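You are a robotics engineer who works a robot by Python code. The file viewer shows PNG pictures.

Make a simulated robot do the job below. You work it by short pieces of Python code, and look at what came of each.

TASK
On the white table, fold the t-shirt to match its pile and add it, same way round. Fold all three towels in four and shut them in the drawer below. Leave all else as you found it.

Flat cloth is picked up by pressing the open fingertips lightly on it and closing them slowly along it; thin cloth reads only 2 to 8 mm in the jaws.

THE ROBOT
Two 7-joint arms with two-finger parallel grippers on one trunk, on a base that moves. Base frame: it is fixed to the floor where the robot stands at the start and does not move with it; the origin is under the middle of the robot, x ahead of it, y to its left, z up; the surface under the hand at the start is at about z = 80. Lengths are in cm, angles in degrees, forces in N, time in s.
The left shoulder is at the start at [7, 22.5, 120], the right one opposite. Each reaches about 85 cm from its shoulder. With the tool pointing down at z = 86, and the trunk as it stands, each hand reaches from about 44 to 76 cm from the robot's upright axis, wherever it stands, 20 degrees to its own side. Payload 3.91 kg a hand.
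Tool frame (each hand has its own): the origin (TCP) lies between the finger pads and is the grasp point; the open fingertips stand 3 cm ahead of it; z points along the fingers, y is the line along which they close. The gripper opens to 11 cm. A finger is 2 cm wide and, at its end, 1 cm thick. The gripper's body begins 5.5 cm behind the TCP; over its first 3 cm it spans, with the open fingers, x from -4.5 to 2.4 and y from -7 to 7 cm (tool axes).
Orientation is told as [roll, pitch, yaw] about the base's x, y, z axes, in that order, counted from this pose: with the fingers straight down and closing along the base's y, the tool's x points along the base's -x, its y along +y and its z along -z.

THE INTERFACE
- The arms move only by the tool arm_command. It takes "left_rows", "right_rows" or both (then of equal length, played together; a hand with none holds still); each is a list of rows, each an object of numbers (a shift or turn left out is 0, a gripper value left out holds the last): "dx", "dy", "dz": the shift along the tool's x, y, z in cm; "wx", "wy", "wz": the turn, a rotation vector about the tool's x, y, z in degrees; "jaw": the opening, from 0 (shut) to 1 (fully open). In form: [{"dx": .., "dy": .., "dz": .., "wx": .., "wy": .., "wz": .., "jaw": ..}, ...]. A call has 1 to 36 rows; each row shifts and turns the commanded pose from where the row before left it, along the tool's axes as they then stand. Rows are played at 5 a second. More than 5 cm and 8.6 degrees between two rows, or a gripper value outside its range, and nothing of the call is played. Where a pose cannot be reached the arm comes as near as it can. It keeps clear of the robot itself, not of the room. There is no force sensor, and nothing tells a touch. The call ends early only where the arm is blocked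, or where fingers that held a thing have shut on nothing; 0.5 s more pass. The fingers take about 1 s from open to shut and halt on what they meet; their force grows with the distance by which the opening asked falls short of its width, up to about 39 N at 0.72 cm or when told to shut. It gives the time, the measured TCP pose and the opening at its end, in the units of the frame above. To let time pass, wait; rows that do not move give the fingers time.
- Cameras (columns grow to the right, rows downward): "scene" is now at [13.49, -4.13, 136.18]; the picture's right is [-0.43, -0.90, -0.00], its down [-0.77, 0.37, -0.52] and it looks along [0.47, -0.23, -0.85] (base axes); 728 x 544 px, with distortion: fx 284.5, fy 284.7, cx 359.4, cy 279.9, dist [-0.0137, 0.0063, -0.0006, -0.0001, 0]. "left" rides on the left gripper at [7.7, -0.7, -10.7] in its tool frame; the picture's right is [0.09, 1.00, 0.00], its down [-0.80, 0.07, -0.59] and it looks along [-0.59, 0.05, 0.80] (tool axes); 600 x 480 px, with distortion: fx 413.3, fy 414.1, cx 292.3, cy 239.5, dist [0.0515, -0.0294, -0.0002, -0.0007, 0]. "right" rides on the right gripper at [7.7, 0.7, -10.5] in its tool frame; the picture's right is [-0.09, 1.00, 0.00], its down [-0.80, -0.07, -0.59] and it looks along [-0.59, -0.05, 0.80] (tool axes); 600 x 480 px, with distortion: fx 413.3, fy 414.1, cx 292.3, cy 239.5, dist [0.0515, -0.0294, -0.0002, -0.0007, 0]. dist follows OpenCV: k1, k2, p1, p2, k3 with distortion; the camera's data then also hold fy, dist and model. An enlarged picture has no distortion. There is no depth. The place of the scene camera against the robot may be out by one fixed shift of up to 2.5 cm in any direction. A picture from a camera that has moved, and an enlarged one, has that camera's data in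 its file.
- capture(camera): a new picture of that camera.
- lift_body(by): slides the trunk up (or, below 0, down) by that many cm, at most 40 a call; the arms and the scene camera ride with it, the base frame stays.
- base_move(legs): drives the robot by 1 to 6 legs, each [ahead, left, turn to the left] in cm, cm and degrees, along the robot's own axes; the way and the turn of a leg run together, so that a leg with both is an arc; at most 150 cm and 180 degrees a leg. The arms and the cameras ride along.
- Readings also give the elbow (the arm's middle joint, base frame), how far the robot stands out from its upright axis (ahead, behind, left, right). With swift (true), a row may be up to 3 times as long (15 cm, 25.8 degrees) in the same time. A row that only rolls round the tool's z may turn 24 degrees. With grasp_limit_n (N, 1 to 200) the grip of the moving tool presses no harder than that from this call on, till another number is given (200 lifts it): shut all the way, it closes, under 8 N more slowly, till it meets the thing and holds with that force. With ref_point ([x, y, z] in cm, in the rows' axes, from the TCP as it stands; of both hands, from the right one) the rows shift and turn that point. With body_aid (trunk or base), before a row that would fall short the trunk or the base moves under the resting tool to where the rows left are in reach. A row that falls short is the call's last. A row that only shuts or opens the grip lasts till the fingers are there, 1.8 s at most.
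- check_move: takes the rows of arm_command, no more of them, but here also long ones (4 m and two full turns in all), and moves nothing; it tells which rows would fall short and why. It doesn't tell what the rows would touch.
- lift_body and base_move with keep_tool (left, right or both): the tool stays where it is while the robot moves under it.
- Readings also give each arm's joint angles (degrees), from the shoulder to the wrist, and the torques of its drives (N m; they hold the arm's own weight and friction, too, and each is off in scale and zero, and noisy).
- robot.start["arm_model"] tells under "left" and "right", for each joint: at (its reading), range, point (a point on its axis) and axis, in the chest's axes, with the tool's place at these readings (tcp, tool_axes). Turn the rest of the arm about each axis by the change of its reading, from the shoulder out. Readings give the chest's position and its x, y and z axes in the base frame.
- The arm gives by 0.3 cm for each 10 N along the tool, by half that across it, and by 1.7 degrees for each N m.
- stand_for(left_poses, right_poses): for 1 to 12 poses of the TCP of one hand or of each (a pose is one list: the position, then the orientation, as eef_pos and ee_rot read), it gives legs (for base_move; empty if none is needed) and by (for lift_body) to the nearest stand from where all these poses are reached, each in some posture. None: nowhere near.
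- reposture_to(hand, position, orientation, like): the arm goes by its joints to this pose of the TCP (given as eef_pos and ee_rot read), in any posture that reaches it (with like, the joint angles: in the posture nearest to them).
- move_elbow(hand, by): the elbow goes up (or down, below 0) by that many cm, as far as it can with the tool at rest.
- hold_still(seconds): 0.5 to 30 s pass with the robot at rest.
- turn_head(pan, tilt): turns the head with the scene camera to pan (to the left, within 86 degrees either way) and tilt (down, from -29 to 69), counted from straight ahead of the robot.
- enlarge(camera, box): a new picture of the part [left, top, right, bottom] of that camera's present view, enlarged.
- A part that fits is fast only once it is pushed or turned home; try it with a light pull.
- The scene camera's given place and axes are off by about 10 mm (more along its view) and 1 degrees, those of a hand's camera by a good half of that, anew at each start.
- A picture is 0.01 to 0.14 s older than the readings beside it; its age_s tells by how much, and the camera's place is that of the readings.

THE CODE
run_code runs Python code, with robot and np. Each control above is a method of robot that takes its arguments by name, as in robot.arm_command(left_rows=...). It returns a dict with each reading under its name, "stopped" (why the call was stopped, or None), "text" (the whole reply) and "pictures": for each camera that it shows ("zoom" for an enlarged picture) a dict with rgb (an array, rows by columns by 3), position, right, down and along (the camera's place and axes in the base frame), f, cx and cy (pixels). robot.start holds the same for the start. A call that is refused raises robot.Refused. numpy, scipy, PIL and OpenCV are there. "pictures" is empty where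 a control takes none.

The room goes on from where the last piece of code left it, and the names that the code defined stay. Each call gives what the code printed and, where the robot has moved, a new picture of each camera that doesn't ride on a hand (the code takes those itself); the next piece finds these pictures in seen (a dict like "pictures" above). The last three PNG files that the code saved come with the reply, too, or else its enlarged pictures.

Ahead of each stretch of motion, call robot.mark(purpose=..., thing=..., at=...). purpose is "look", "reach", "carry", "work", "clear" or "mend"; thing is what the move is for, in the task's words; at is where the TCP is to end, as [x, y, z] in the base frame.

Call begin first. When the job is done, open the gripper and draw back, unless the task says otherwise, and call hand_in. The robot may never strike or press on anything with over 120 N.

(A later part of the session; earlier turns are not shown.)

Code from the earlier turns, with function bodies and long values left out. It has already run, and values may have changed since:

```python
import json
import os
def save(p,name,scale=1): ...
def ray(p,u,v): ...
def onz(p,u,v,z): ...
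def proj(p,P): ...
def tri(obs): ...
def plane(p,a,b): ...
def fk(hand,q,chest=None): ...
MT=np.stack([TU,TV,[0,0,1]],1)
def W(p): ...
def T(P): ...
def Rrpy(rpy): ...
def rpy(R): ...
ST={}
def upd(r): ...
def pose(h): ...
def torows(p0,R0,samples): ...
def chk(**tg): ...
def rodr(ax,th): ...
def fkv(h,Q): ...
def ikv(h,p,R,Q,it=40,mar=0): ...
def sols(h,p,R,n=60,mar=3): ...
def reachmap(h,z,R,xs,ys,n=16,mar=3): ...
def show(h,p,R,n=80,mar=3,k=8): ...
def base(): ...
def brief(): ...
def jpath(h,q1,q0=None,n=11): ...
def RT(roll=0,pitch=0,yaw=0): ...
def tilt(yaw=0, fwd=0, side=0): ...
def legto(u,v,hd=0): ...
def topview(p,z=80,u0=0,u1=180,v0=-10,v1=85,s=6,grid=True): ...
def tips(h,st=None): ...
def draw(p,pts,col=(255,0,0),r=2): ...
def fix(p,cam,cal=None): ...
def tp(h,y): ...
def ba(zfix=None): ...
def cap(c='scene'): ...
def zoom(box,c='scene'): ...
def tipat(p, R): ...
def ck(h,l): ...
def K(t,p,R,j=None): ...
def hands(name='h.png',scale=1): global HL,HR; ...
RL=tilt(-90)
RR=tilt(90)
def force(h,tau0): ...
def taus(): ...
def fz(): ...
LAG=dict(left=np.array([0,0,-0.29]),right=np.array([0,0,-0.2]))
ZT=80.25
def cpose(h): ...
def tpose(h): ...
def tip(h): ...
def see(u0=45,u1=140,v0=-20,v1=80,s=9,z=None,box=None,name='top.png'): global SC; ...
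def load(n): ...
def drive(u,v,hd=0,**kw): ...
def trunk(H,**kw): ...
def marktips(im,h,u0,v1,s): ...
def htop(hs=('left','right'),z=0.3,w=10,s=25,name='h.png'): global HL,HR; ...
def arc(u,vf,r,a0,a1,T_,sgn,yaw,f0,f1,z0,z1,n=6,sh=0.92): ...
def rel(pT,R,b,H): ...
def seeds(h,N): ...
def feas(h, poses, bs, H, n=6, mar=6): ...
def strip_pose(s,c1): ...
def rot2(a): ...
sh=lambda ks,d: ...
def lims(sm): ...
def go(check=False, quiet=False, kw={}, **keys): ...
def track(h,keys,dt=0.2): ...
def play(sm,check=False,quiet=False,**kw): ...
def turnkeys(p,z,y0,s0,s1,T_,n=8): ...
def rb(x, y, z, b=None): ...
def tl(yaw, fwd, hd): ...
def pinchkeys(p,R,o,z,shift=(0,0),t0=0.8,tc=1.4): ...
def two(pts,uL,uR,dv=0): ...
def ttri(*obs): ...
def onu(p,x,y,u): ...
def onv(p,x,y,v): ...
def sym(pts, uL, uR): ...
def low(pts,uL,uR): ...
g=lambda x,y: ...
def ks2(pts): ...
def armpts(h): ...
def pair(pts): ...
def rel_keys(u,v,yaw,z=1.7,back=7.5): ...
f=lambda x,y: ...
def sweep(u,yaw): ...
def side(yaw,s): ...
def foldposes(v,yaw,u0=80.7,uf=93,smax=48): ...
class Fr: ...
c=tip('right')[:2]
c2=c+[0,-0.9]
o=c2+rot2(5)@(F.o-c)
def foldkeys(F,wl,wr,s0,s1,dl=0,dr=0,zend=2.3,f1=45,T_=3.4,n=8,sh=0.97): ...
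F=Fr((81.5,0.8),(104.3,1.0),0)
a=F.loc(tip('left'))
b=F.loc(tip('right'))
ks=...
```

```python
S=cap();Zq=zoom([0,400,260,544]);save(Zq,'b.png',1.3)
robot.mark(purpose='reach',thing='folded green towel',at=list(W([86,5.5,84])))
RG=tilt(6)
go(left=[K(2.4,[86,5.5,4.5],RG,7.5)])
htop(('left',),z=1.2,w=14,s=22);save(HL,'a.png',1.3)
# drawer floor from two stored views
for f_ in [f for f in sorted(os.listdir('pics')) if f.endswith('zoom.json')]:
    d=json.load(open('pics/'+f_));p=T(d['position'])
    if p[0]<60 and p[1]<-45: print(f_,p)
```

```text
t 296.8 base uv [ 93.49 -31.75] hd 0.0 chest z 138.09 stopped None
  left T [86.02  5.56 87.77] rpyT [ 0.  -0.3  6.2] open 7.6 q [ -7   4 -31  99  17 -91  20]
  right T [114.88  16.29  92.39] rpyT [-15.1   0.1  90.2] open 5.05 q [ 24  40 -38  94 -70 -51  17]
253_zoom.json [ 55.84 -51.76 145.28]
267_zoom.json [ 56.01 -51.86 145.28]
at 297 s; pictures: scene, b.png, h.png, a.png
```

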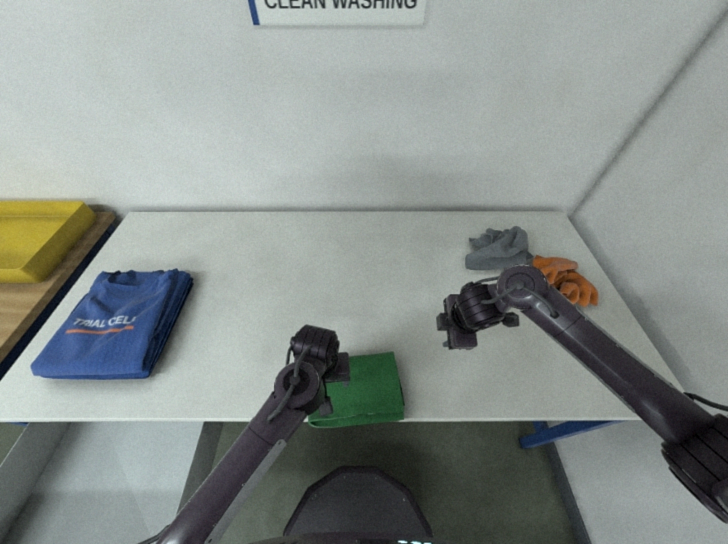

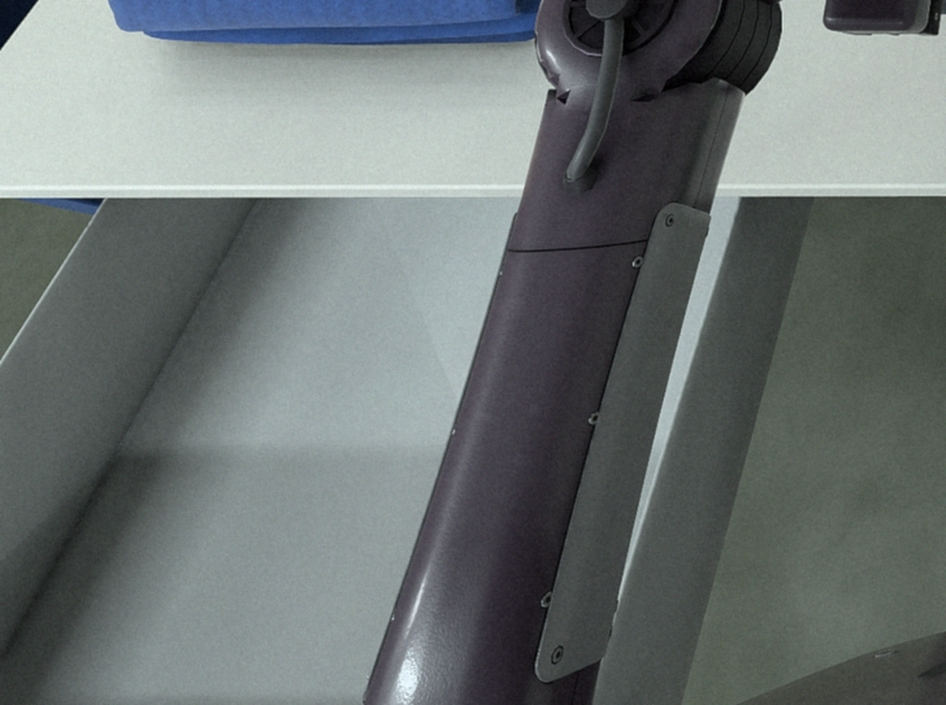

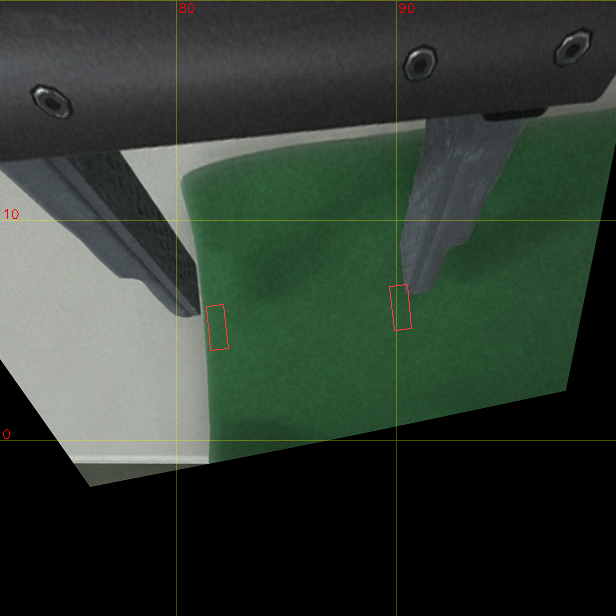

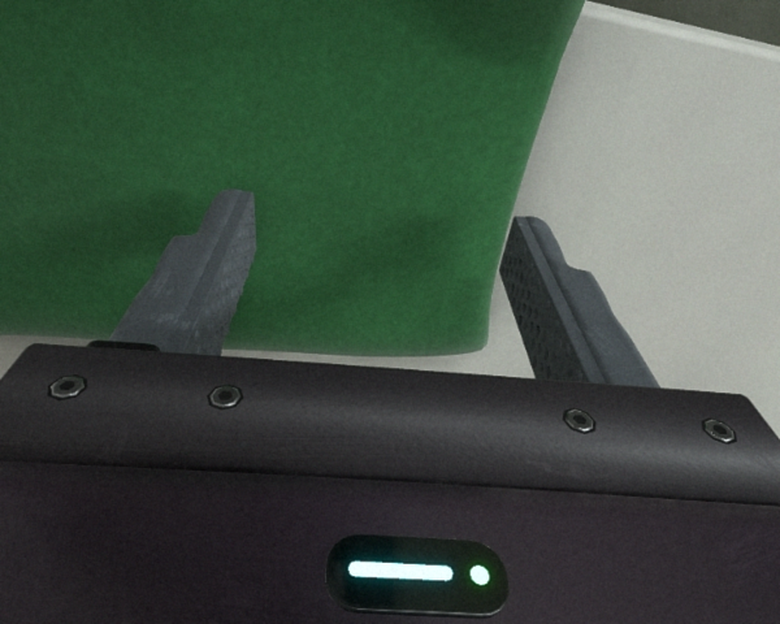

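```python
Zd2=fix(load('267_zoom'),'scene')
def vline(obs):
    A=[];b=[]
    for p,x,y in obs:
        r=MT.T@ray(p,x,y);o=T(p['position']);n=np.array([r[2],-r[0]]);n/=np.linalg.norm(n);A.append(n);b.append(n@o[[0,2]])
    return np.linalg.lstsq(np.array(A),np.array(b),rcond=None)[0]
q=lambda x,y:(Zq,x/1.3,y/1.3);d=lambda x,y:(Zd2,x/1.4,y/1.4)
print('floor L',vline([q(255,200),q(10,650),d(345,100),d(233,450)]),'top L',vline([q(105,200),q(0,362),d(263,100),d(128,450)]),'top R',vline([q(739,200),q(622,600),d(834,95),d(834,440)]))
t0=taus()
e6=rot2(6)@[1,0]
go(left=pinchkeys([86.8,5.4],RG,7.5,0.55,2.8*e6,tc=2.0))
print(tip('left'),force('left',t0['left']),ST['left_opening'])
hands();see(u0=65,u1=120,v0=-5,v1=30,s=18,z=ZT+1.2,box=[280,320,440,440]);save(SC,'top.png',1.2)
```

```text
floor L [10.58 63.73] top L [11.   75.68] top R [54.74 75.68]
t 300.8 base uv [ 93.47 -31.75] hd 0.0 chest z 138.1 stopped None
  left T [89.56  5.81 84.29] rpyT [ 0.1 -0.2  6.3] open 1.85 q [ -3   1 -34  89  18 -85  22]
  right T [114.85  16.25  92.42] rpyT [-15.1   0.1  90.2] open 5.05 q [ 24  40 -38  94 -70 -51  17]
[89.56  5.82  1.04] [-6.97 -1.9  12.49] 1.85
at 301 s; pictures: scene, h.png, top.png
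```

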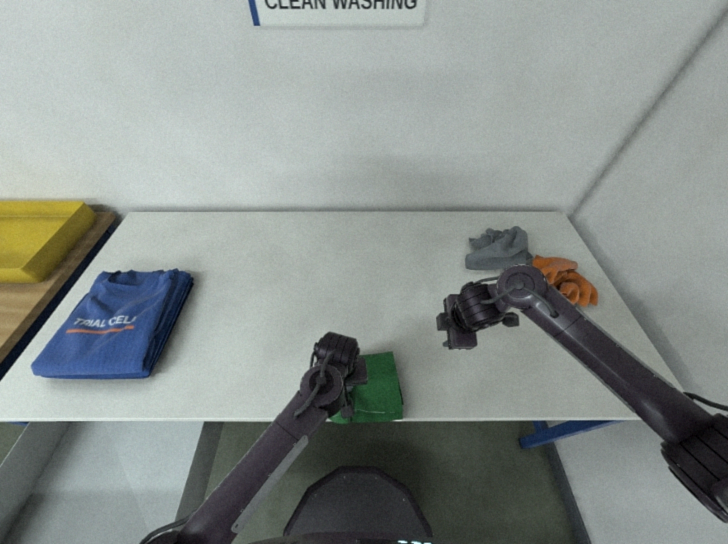

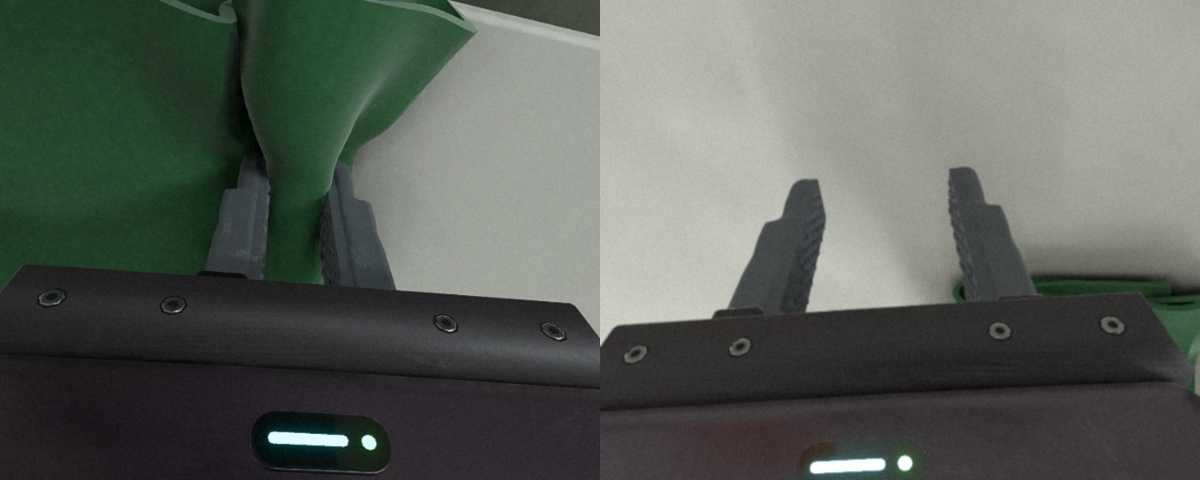

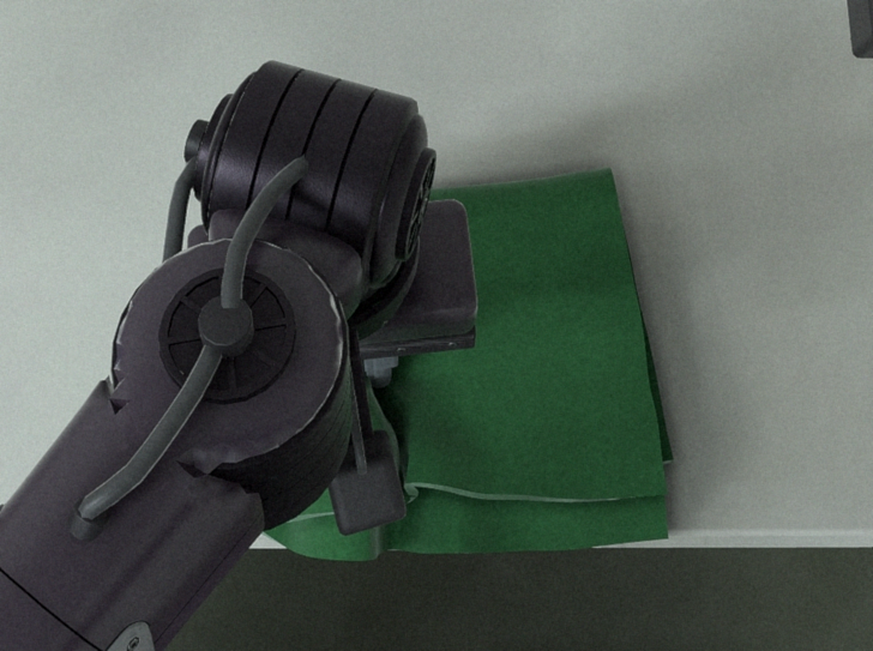

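```python
ZF=63.7-ZT
robot.mark(purpose='carry',thing='folded green towel',at=list(W([45.5,-16.6,67.6])))
kl=[K(1.2,[91,7,8],tilt(0,3),0),K(2.0,[85,9,15.5],tilt(-30,8),0),K(3.6,[70,8,16],tilt(-90,12),0)]
go(left=kl,right=[K(2.0,[126,18,12],tilt(70,20),5)])
hands('a.png')
drive(69,-52,0)
hands();Z=zoom([130,250,400,500]);save(Z,'top.png',1.3)
```

```text
t 307.6 base uv [ 93.49 -31.75] hd 0.0 chest z 138.01 stopped None
  left T [69.91  7.37 99.09] rpyT [ 11.7  -0.1 -90.4] open 1.73 q [  84   62 -111  122  -61  -26   54]
  right T [125.99  16.99  95.05] rpyT [-18.8  -6.6  71.2] open 5.05 q [ 14  54 -26  98 -63 -40  25]
t 310.9 base uv [ 68.75 -51.8 ] hd -0.1 chest z 138.01 stopped None
  left T [ 45.28 -12.9   99.04] rpyT [ 11.7  -0.1 -90.2] open 1.73 q [  83   62 -111  121  -61  -26   54]
  right T [101.35  -3.29  95.08] rpyT [-18.9  -6.6  71.3] open 5.05 q [ 14  54 -26  98 -63 -40  25]
at 312 s; pictures: scene, a.png, h.png, top.png
```

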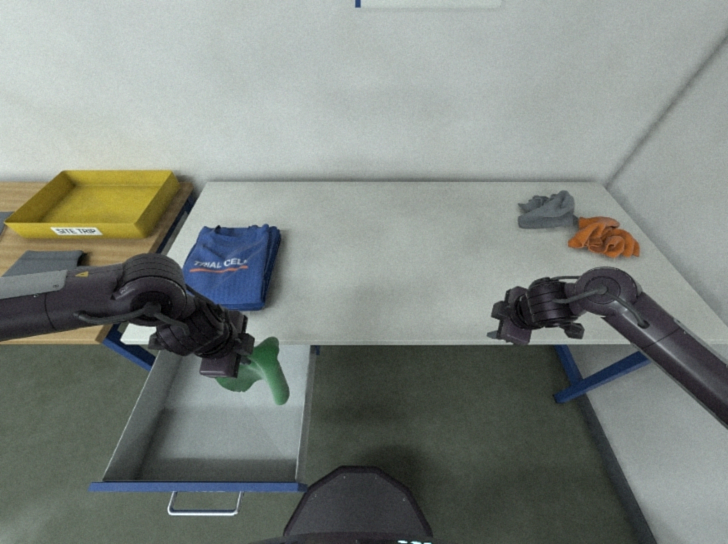

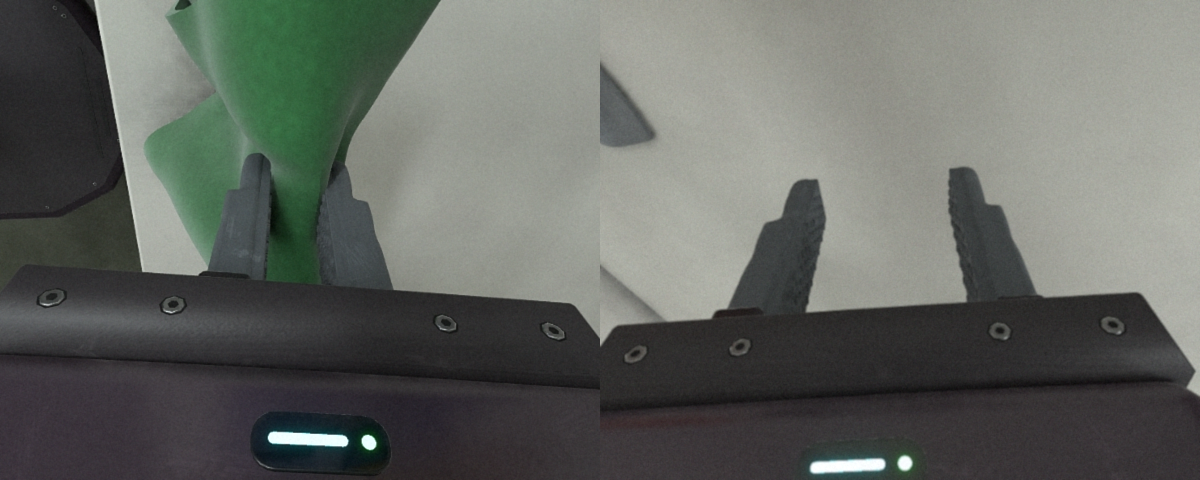

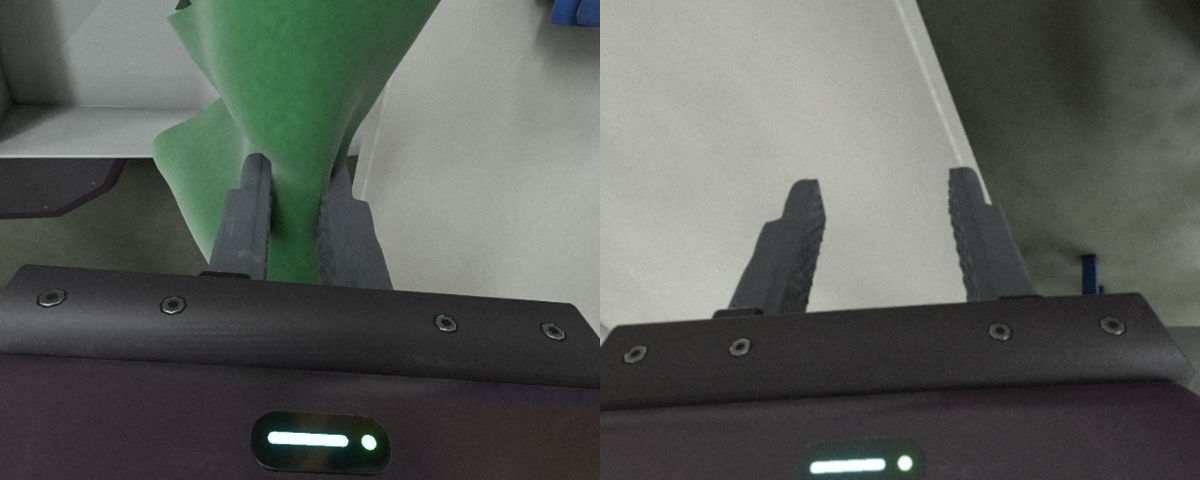

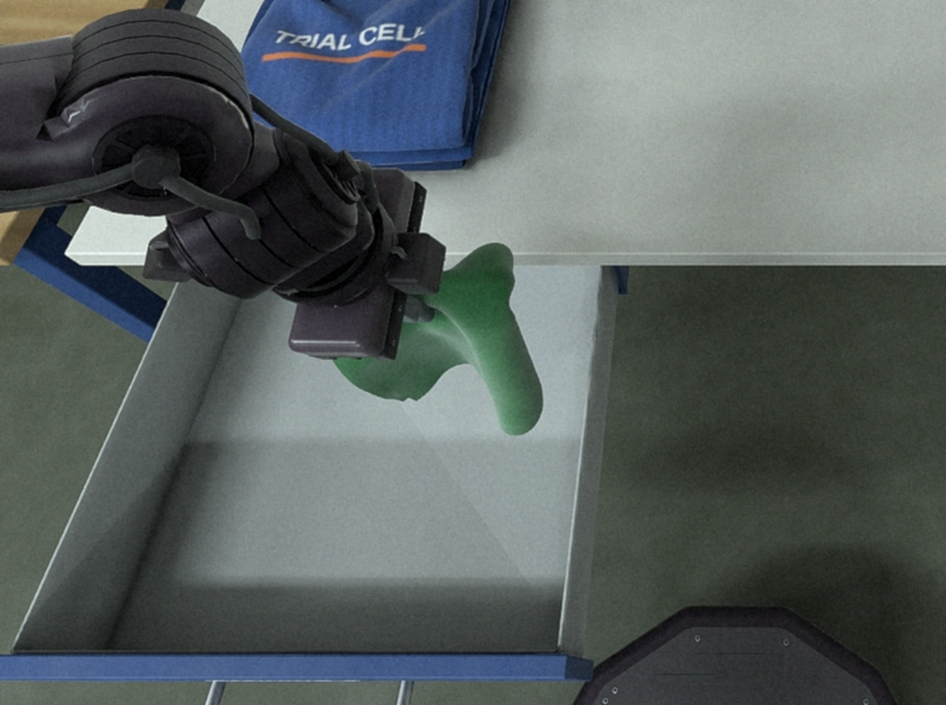

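```python
kl=[K(1.6,[44.7,-21,ZF+17],tilt(-90,5),0),K(2.4,[44.7,-21.5,ZF+11],tilt(-90,0),0),K(3.2,[44.7,-18.5,ZF+6.5],RL,0),K(4.0,[44.7,-15,ZF+3.2],RL,0),K(4.6,[44.7,-14.6,ZF+1.8],RL,0)]
tx=go(check=True,left=kl);print(tx)
if 'short' not in tx: go(left=kl)
t0=taus()
hands();Z=zoom([180,320,360,480]);save(Z,'top.png',1.3)
```

```text
n 23: every row is in reach
t 317.7 base uv [ 68.75 -51.8 ] hd -0.1 chest z 138.04 stopped None
  left T [ 44.84 -14.55  69.19] rpyT [ -0.4   0.2 -90.4] open 1.7 q [  50   28 -119   59  -32   -9   35]
  right T [101.52  -3.35  95.02] rpyT [-18.9  -6.7  71.3] open 5.05 q [ 14  54 -26  98 -63 -40  25]
at 318 s; pictures: scene, h.png, top.png
```

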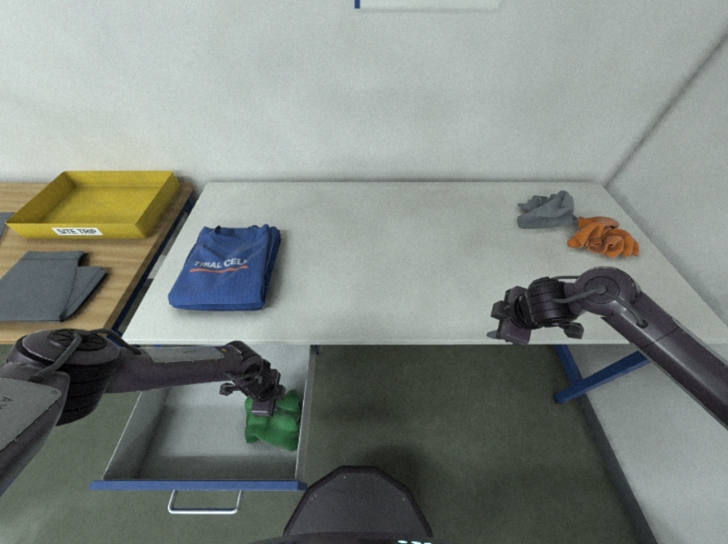

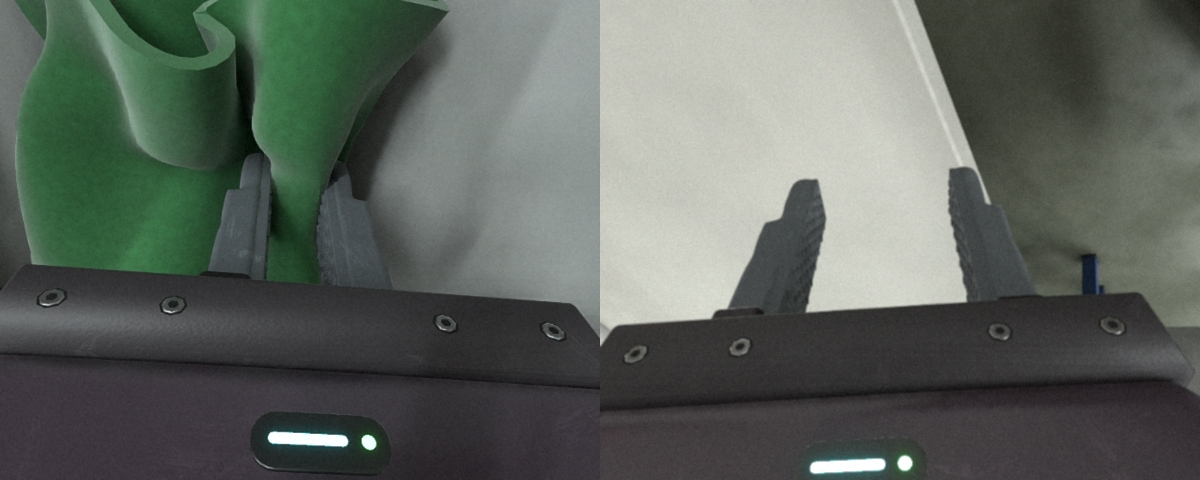

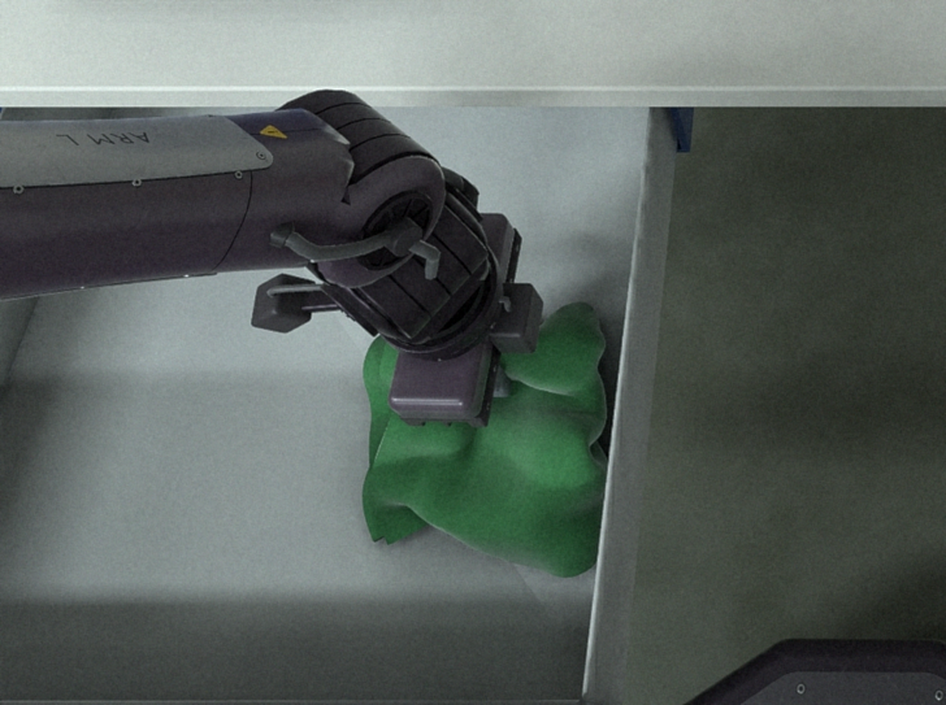

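```python
robot.mark(purpose='mend',thing='folded green towel: end tucked under',at=list(W([44.3,-14,67.3])))
kl=[K(1.0,[44.5,-17,ZF+11],RL,0),K(2.2,[44.0,-28,ZF+18],tilt(-90,-8),0)]
tx=go(check=True,left=kl);print(tx)
if 'short' not in tx: go(left=kl)
hands();Z=zoom([180,350,360,510]);save(Z,'top.png',1.3)
```

```text
n 11: every row is in reach
t 320.4 base uv [ 68.75 -51.8 ] hd -0.1 chest z 137.99 stopped None
  left T [ 43.94 -27.73  84.57] rpyT [ -7.2  -0.1 -89.8] open 1.7 q [  64   57 -122  111  -47  -25   47]
  right T [101.4   -3.25  95.05] rpyT [-18.8  -6.6  71.3] open 5.05 q [ 14  54 -26  98 -63 -40  25]
at 321 s; pictures: scene, h.png, top.png
```

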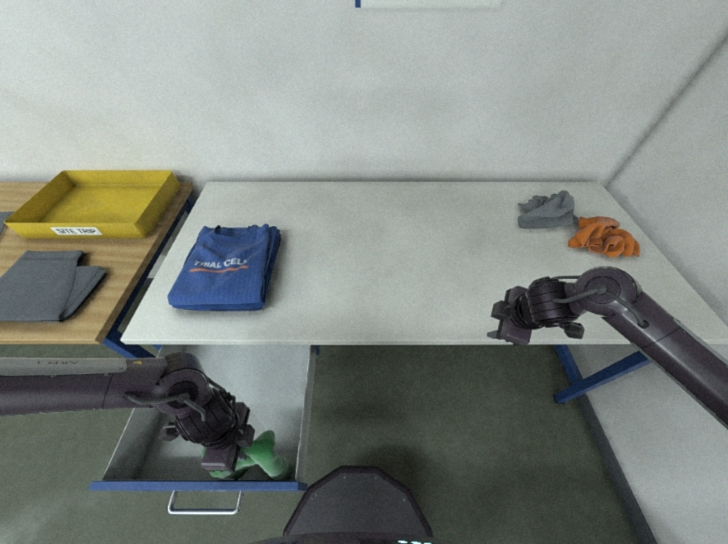

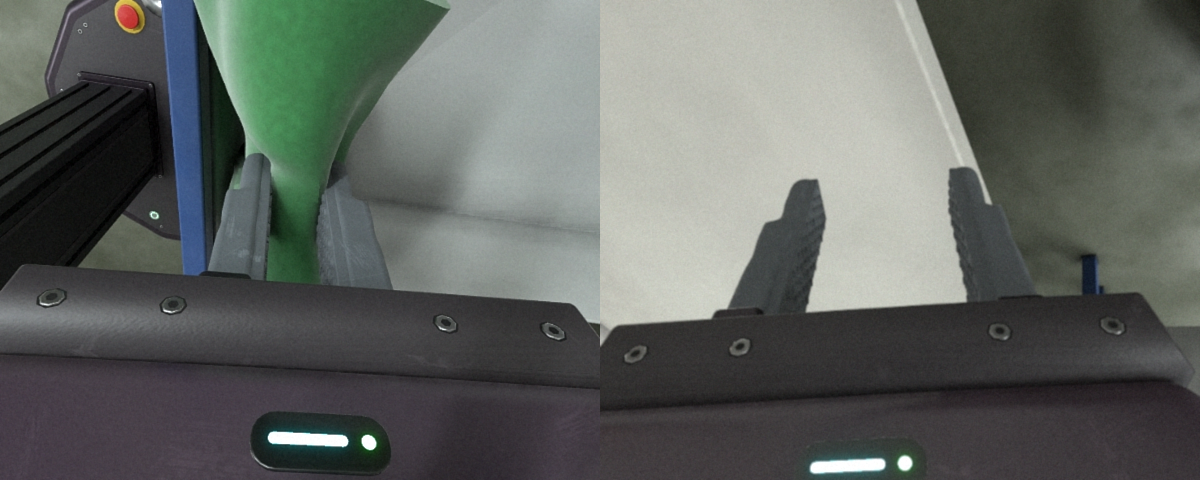

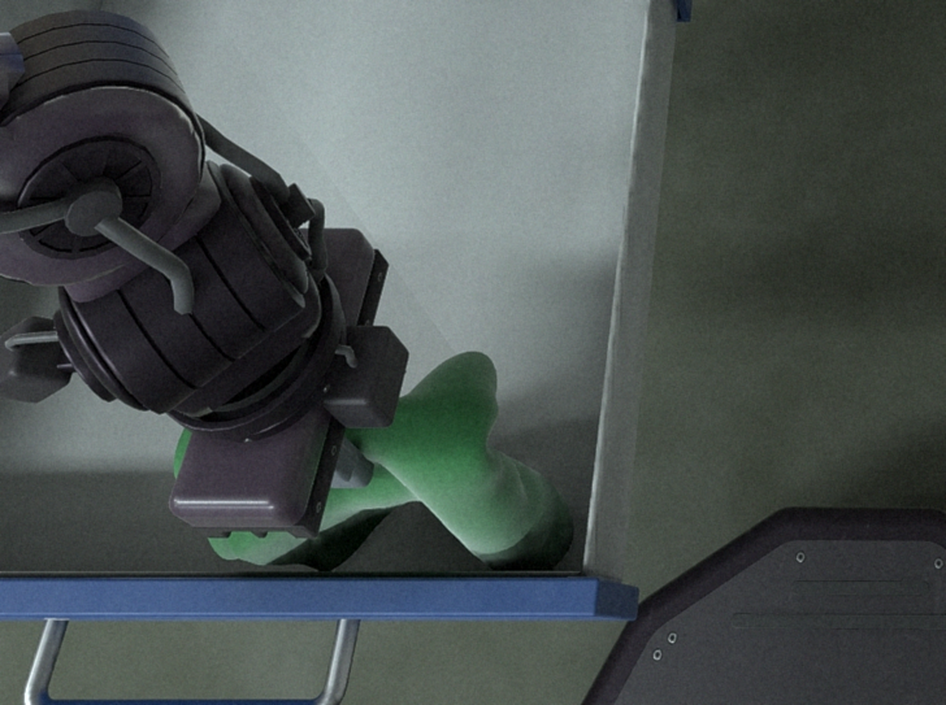

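```python
kl=[K(0.8,[44.0,-28,ZF+14.3],tilt(-90,-12),0),K(1.6,[44.0,-23.5,ZF+11.5],tilt(-90,-14),0),K(2.4,[44.0,-18,ZF+8.3],tilt(-90,-10),0),K(3.2,[44.0,-13.2,ZF+4.6],tilt(-90,-3),0),K(3.8,[44.0,-12.4,ZF+2.2],RL,0)]
tx=go(check=True,left=kl);print(tx)
if 'short' not in tx: go(left=kl)
print(tip('left')-[0,0,ZF],armpts('left'))
hands();Z=zoom([180,320,360,480]);save(Z,'top.png',1.3)
```

```text
n 19: every row is in reach
t 327.3 base uv [ 68.75 -51.8 ] hd -0.1 chest z 137.93 stopped None
  left T [ 44.02 -12.54  68.87] rpyT [ -0.7   0.1 -89.8] open 1.68 q [  50   27 -118   54  -33   -6   34]
  right T [101.46  -3.27  95.03] rpyT [-18.8  -6.6  71.3] open 5.05 q [ 14  54 -26  98 -63 -40  25]
[ 44.02 -12.57   2.17] [[ 34. -25. 119.]
 [ 43. -12.  95.]
 [ 44. -12.  88.]
 [ 44. -13.  82.]]
at 327 s; pictures: scene, h.png, top.png
```

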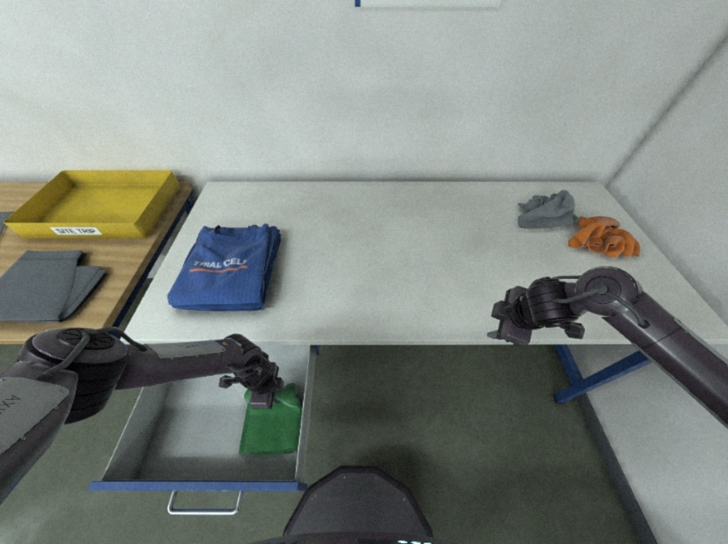

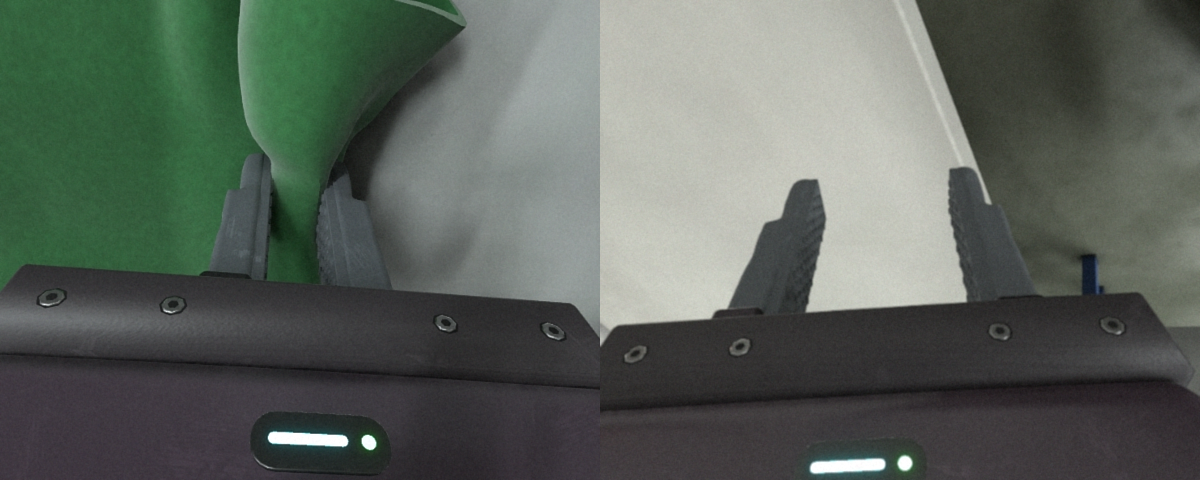

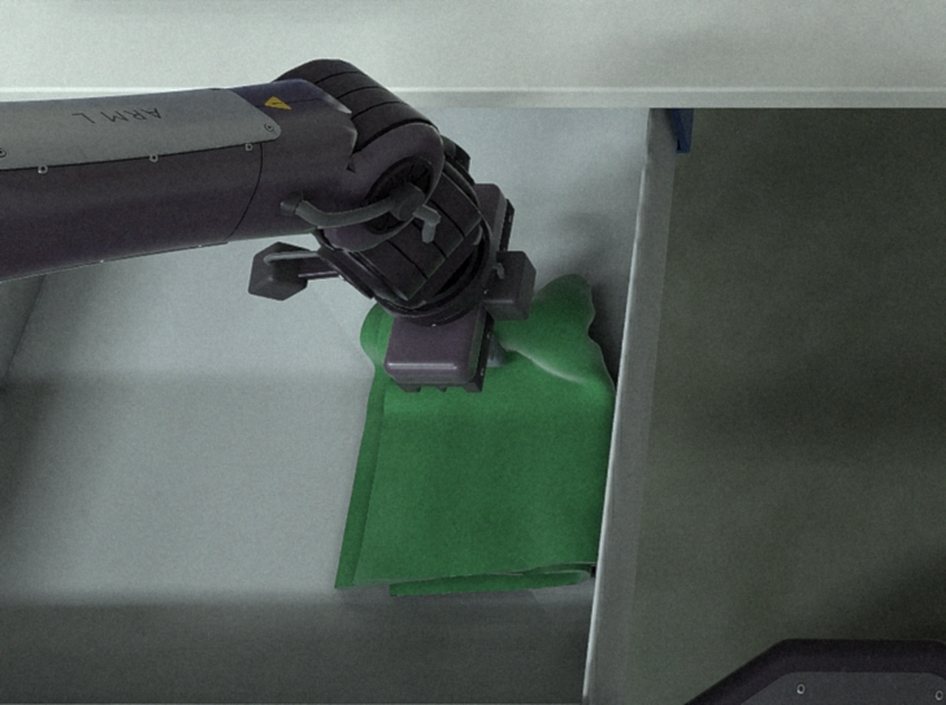

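```python
t0=taus()
go(left=[K(0.8,[44.0,-12.6,ZF+0.75],RL,0)]);print(tip('left')-[0,0,ZF],force('left',t0['left']))
robot.mark(purpose='clear',thing='folded green towel',at=list(W([30,-14,93])))
kl=[K(2.0,[44.0,-10.0,ZF+0.75],RL,8.0),K(2.4,[44.0,-10.0,ZF+0.75],RL,8.0),K(3.0,[44,-10.8,ZF+4.5],RL,8),K(4.0,[42,-13,ZF+16],tilt(-90,5),6),K(5.4,[33,-5,13],tilt(-80,20),4)]
tx=go(check=True,left=kl);print(tx)
if 'short' not in tx: go(left=kl)
Z=zoom([200,340,340,480]);save(Z,'a.png',1.5);save(topview(Z,63.7+1.2,28,58,-35,0,20),'top.png')
```

```text
t 328.5 base uv [ 68.75 -51.8 ] hd -0.1 chest z 137.96 stopped None
  left T [ 43.93 -12.45  68.2 ] rpyT [  0.    0.  -89.7] open 1.68 q [  49   25 -118   51  -32   -5   33]
  right T [101.52  -3.35  95.03] rpyT [-18.9  -6.7  71.3] open 5.05 q [ 14  54 -26  98 -63 -40  25]
[ 43.93 -12.45   1.5 ] [-1.68 -2.83 22.73]
n 27: every row is in reach
t 334.9 base uv [ 68.75 -51.8 ] hd -0.1 chest z 137.94 stopped None
  left T [32.98 -6.32 95.96] rpyT [ 20.   -3.7 -80.8] open 4.03 q [  82   74 -115  106  -40  -20   34]
  right T [101.35  -3.25  95.06] rpyT [-18.8  -6.6  71.3] open 5.05 q [ 14  54 -26  98 -63 -40  25]
at 335 s; pictures: scene, a.png, top.png
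```

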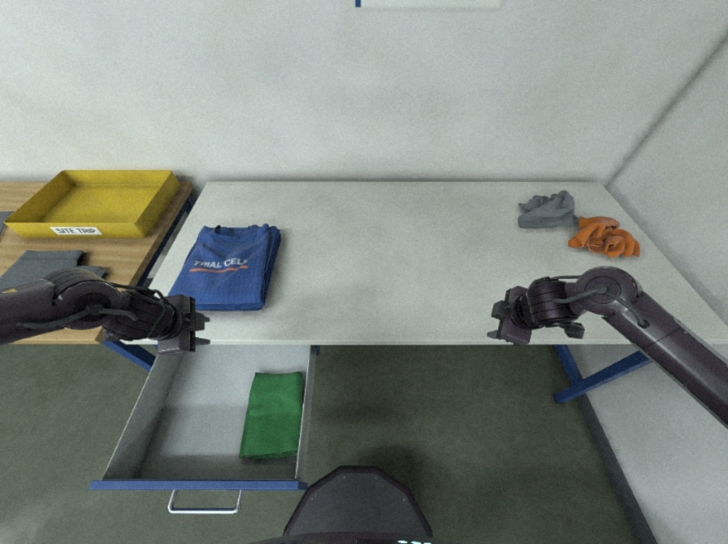

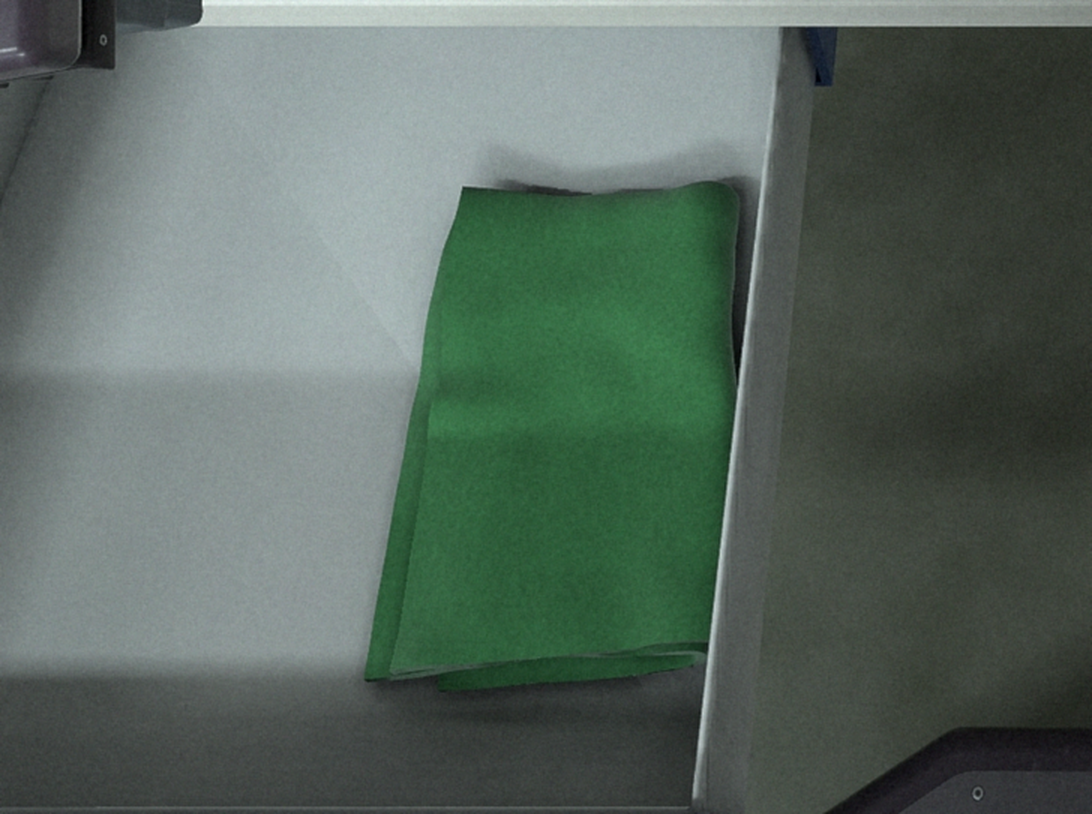

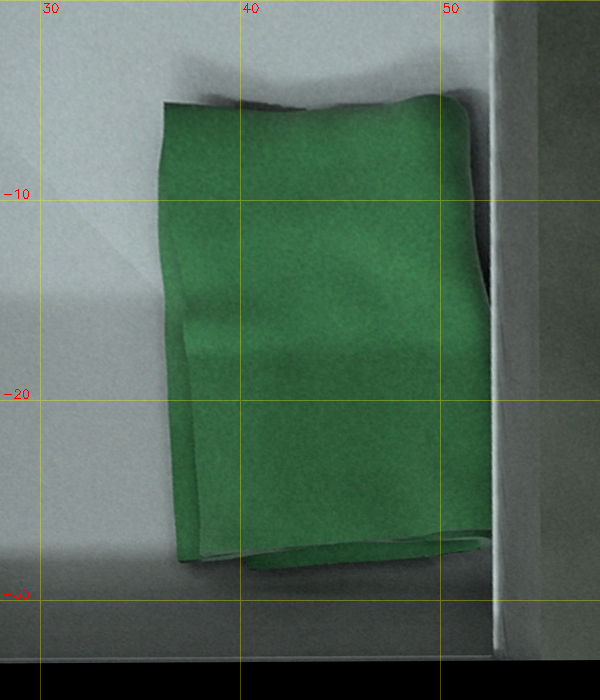

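```python
ZF=64.15-ZT
print(ST['stands out'],armpts('right'))
O2=zoom([560,205,650,272]);Y2=zoom([505,180,590,243])
save(O2,'a.png',1.3);save(Y2,'b.png',1.3)
def curb():
    bb=base();return np.r_[T([bb[0],bb[1],0])[:2],bb[2]+33.4]
def downq(h,pt,R,q0=None):
    x,y=rel(pt,R,curb(),ST['chest position'][2])
    yw=rpy(y)[2]*(1 if h=='left' else -1)
    Q,err,P=ikv(h,x,y,np.array([[25,3,5,70,-10,-75,yw] if q0 is None else q0],float),mar=5);return Q[0],err[0]
for h,p,R in(('right',rb(64,-28,16),tilt(60,25)),('left',rb(64,28,16),tilt(-60,25))):
    q,e=downq(h,tipat(p,R),R);print(q,e);print(jpath(h,q)[0].round(0).T)
```

```text
[53.0, 26.0, 58.0, 54.0] [[115. -39. 121.]
 [106. -12. 119.]
 [101. -10. 113.]
 [101.  -8. 108.]]
[ 20.95   1.37   9.8   80.74  -9.61 -76.99 -60.38] 2.3732908890834446e-14
[[ 48.  52.  56.  59.  61.  63.  64.  64.  64.  63.  63.]
 [-33. -31. -31. -30. -30. -31. -31. -31. -31. -30. -28.]
 [-42. -41. -39. -37. -36. -35. -35. -35. -36. -37. -39.]]
[ 20.66   1.49   7.93  81.24  -8.6  -77.14 -59.37] 1.443480658310156e-14
[[ 45.  53.  59.  64.  67.  69.  71.  72.  71.  68.  63.]
 [ 36.  30.  24.  19.  15.  14.  15.  17.  21.  25.  28.]
 [-42. -38. -34. -29. -24. -20. -19. -19. -23. -30. -39.]]
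at 335 s; pictures: a.png, b.png
```

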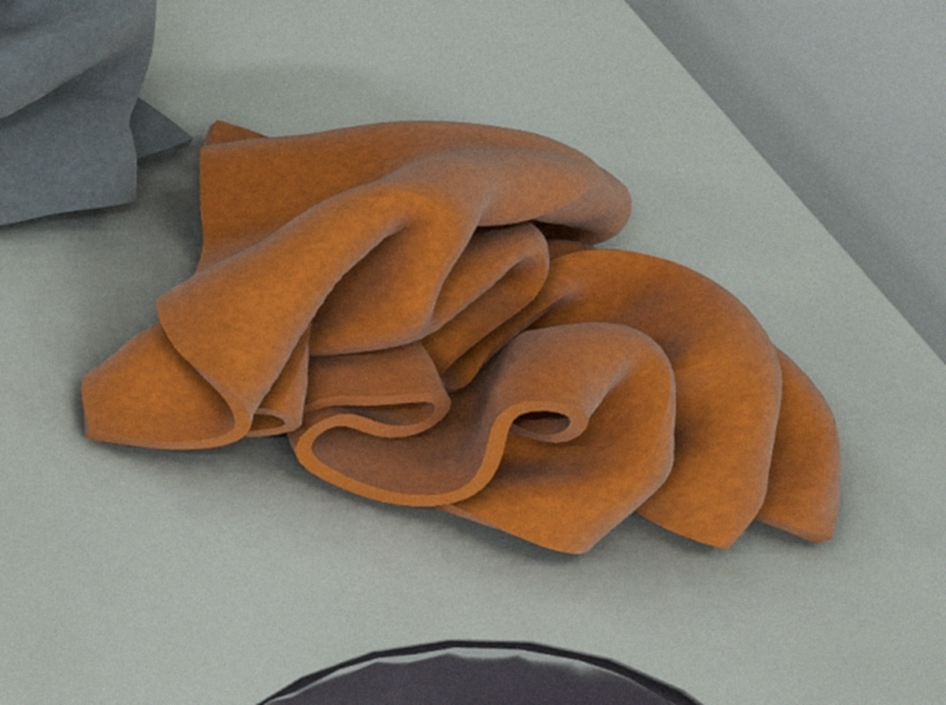

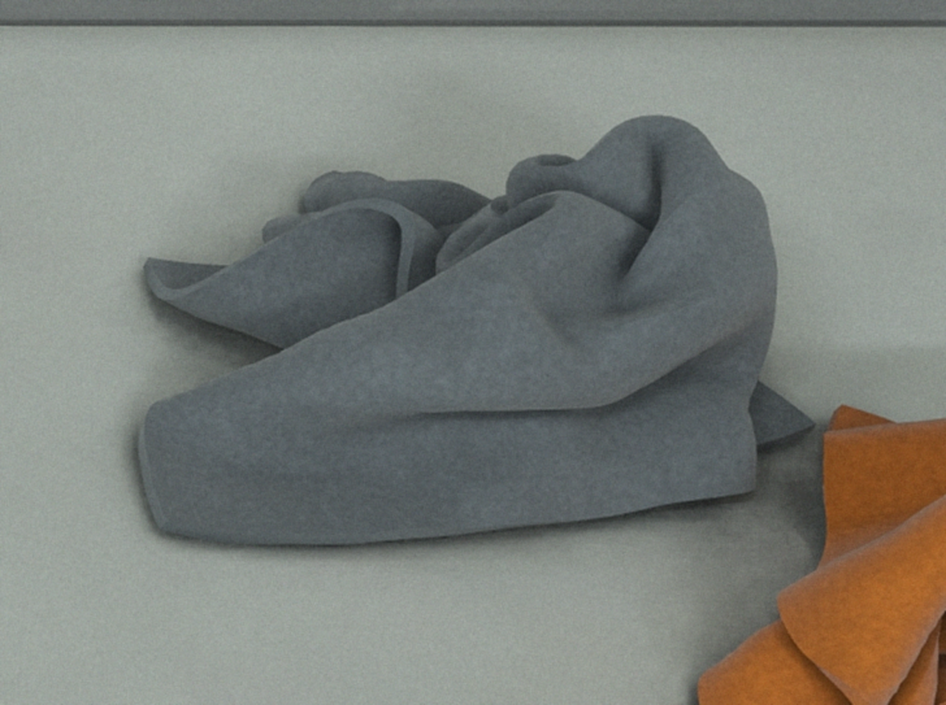

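```python
def repost(h,p,R,q0=None):
    pt=tipat(p,R);q,e=downq(h,pt,R,q0)
    try:
        upd(robot.reposture_to(hand=h,position=[float(x) for x in W(pt)],orientation=[float(x) for x in rpy(R)],like=[float(x) for x in q]));LAG[h]=np.zeros(3);brief();return True
    except robot.Refused as ex: print(h,ex);return False
robot.mark(purpose='reach',thing='orange towel',at=list(W([150,40,96])))
if repost('right',rb(60,-33,17),tilt(60,25)):
    print(ST['stands out'])
    drive(133,-20,0)
    repost('left',rb(66,20,16),tilt(-70,25))
    print(armpts('right'))
O3=zoom([375,265,495,355]);Y3=zoom([335,235,435,310])
save(O3,'a.png',1.4);save(Y3,'b.png',1.4);hands()
```

```text
t 338.0 base uv [ 68.75 -51.8 ] hd -0.1 chest z 138.01 stopped None
  left T [32.92 -6.32 95.92] rpyT [ 20.   -3.8 -80.8] open 4.03 q [  82   74 -115  106  -40  -20   34]
  right T [101.78   6.84  99.88] rpyT [-22.  -12.1  62.2] open 5.05 q [ 16  -1  20  91 -16 -81 -64]
[63.0, 26.0, 58.0, 42.0]
t 342.1 base uv [133.48 -20.23] hd -0.2 chest z 138.01 stopped None
  left T [97.43 25.3  95.91] rpyT [ 20.   -3.8 -81. ] open 4.03 q [  82   74 -115  106  -40  -20   34]
  right T [166.39  38.26  99.97] rpyT [-22.  -12.1  62. ] open 5.05 q [ 16  -1  20  91 -16 -81 -64]
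t 346.5 base uv [133.5  -20.23] hd -0.2 chest z 138.02 stopped None
  left T [113.71  44.62  99.  ] rpyT [ 23.9  -8.3 -71.8] open 4.03 q [ 24   2  -5  77  -5 -76 -60]
  right T [166.66  38.32  99.88] rpyT [-22.  -12.2  62. ] open 5.05 q [ 16  -1  20  91 -16 -81 -64]
[[156.  -3. 110.]
 [166.  23. 115.]
 [166.  30. 117.]
 [166.  32. 112.]]
at 347 s; pictures: scene, a.png, b.png, h.png
```

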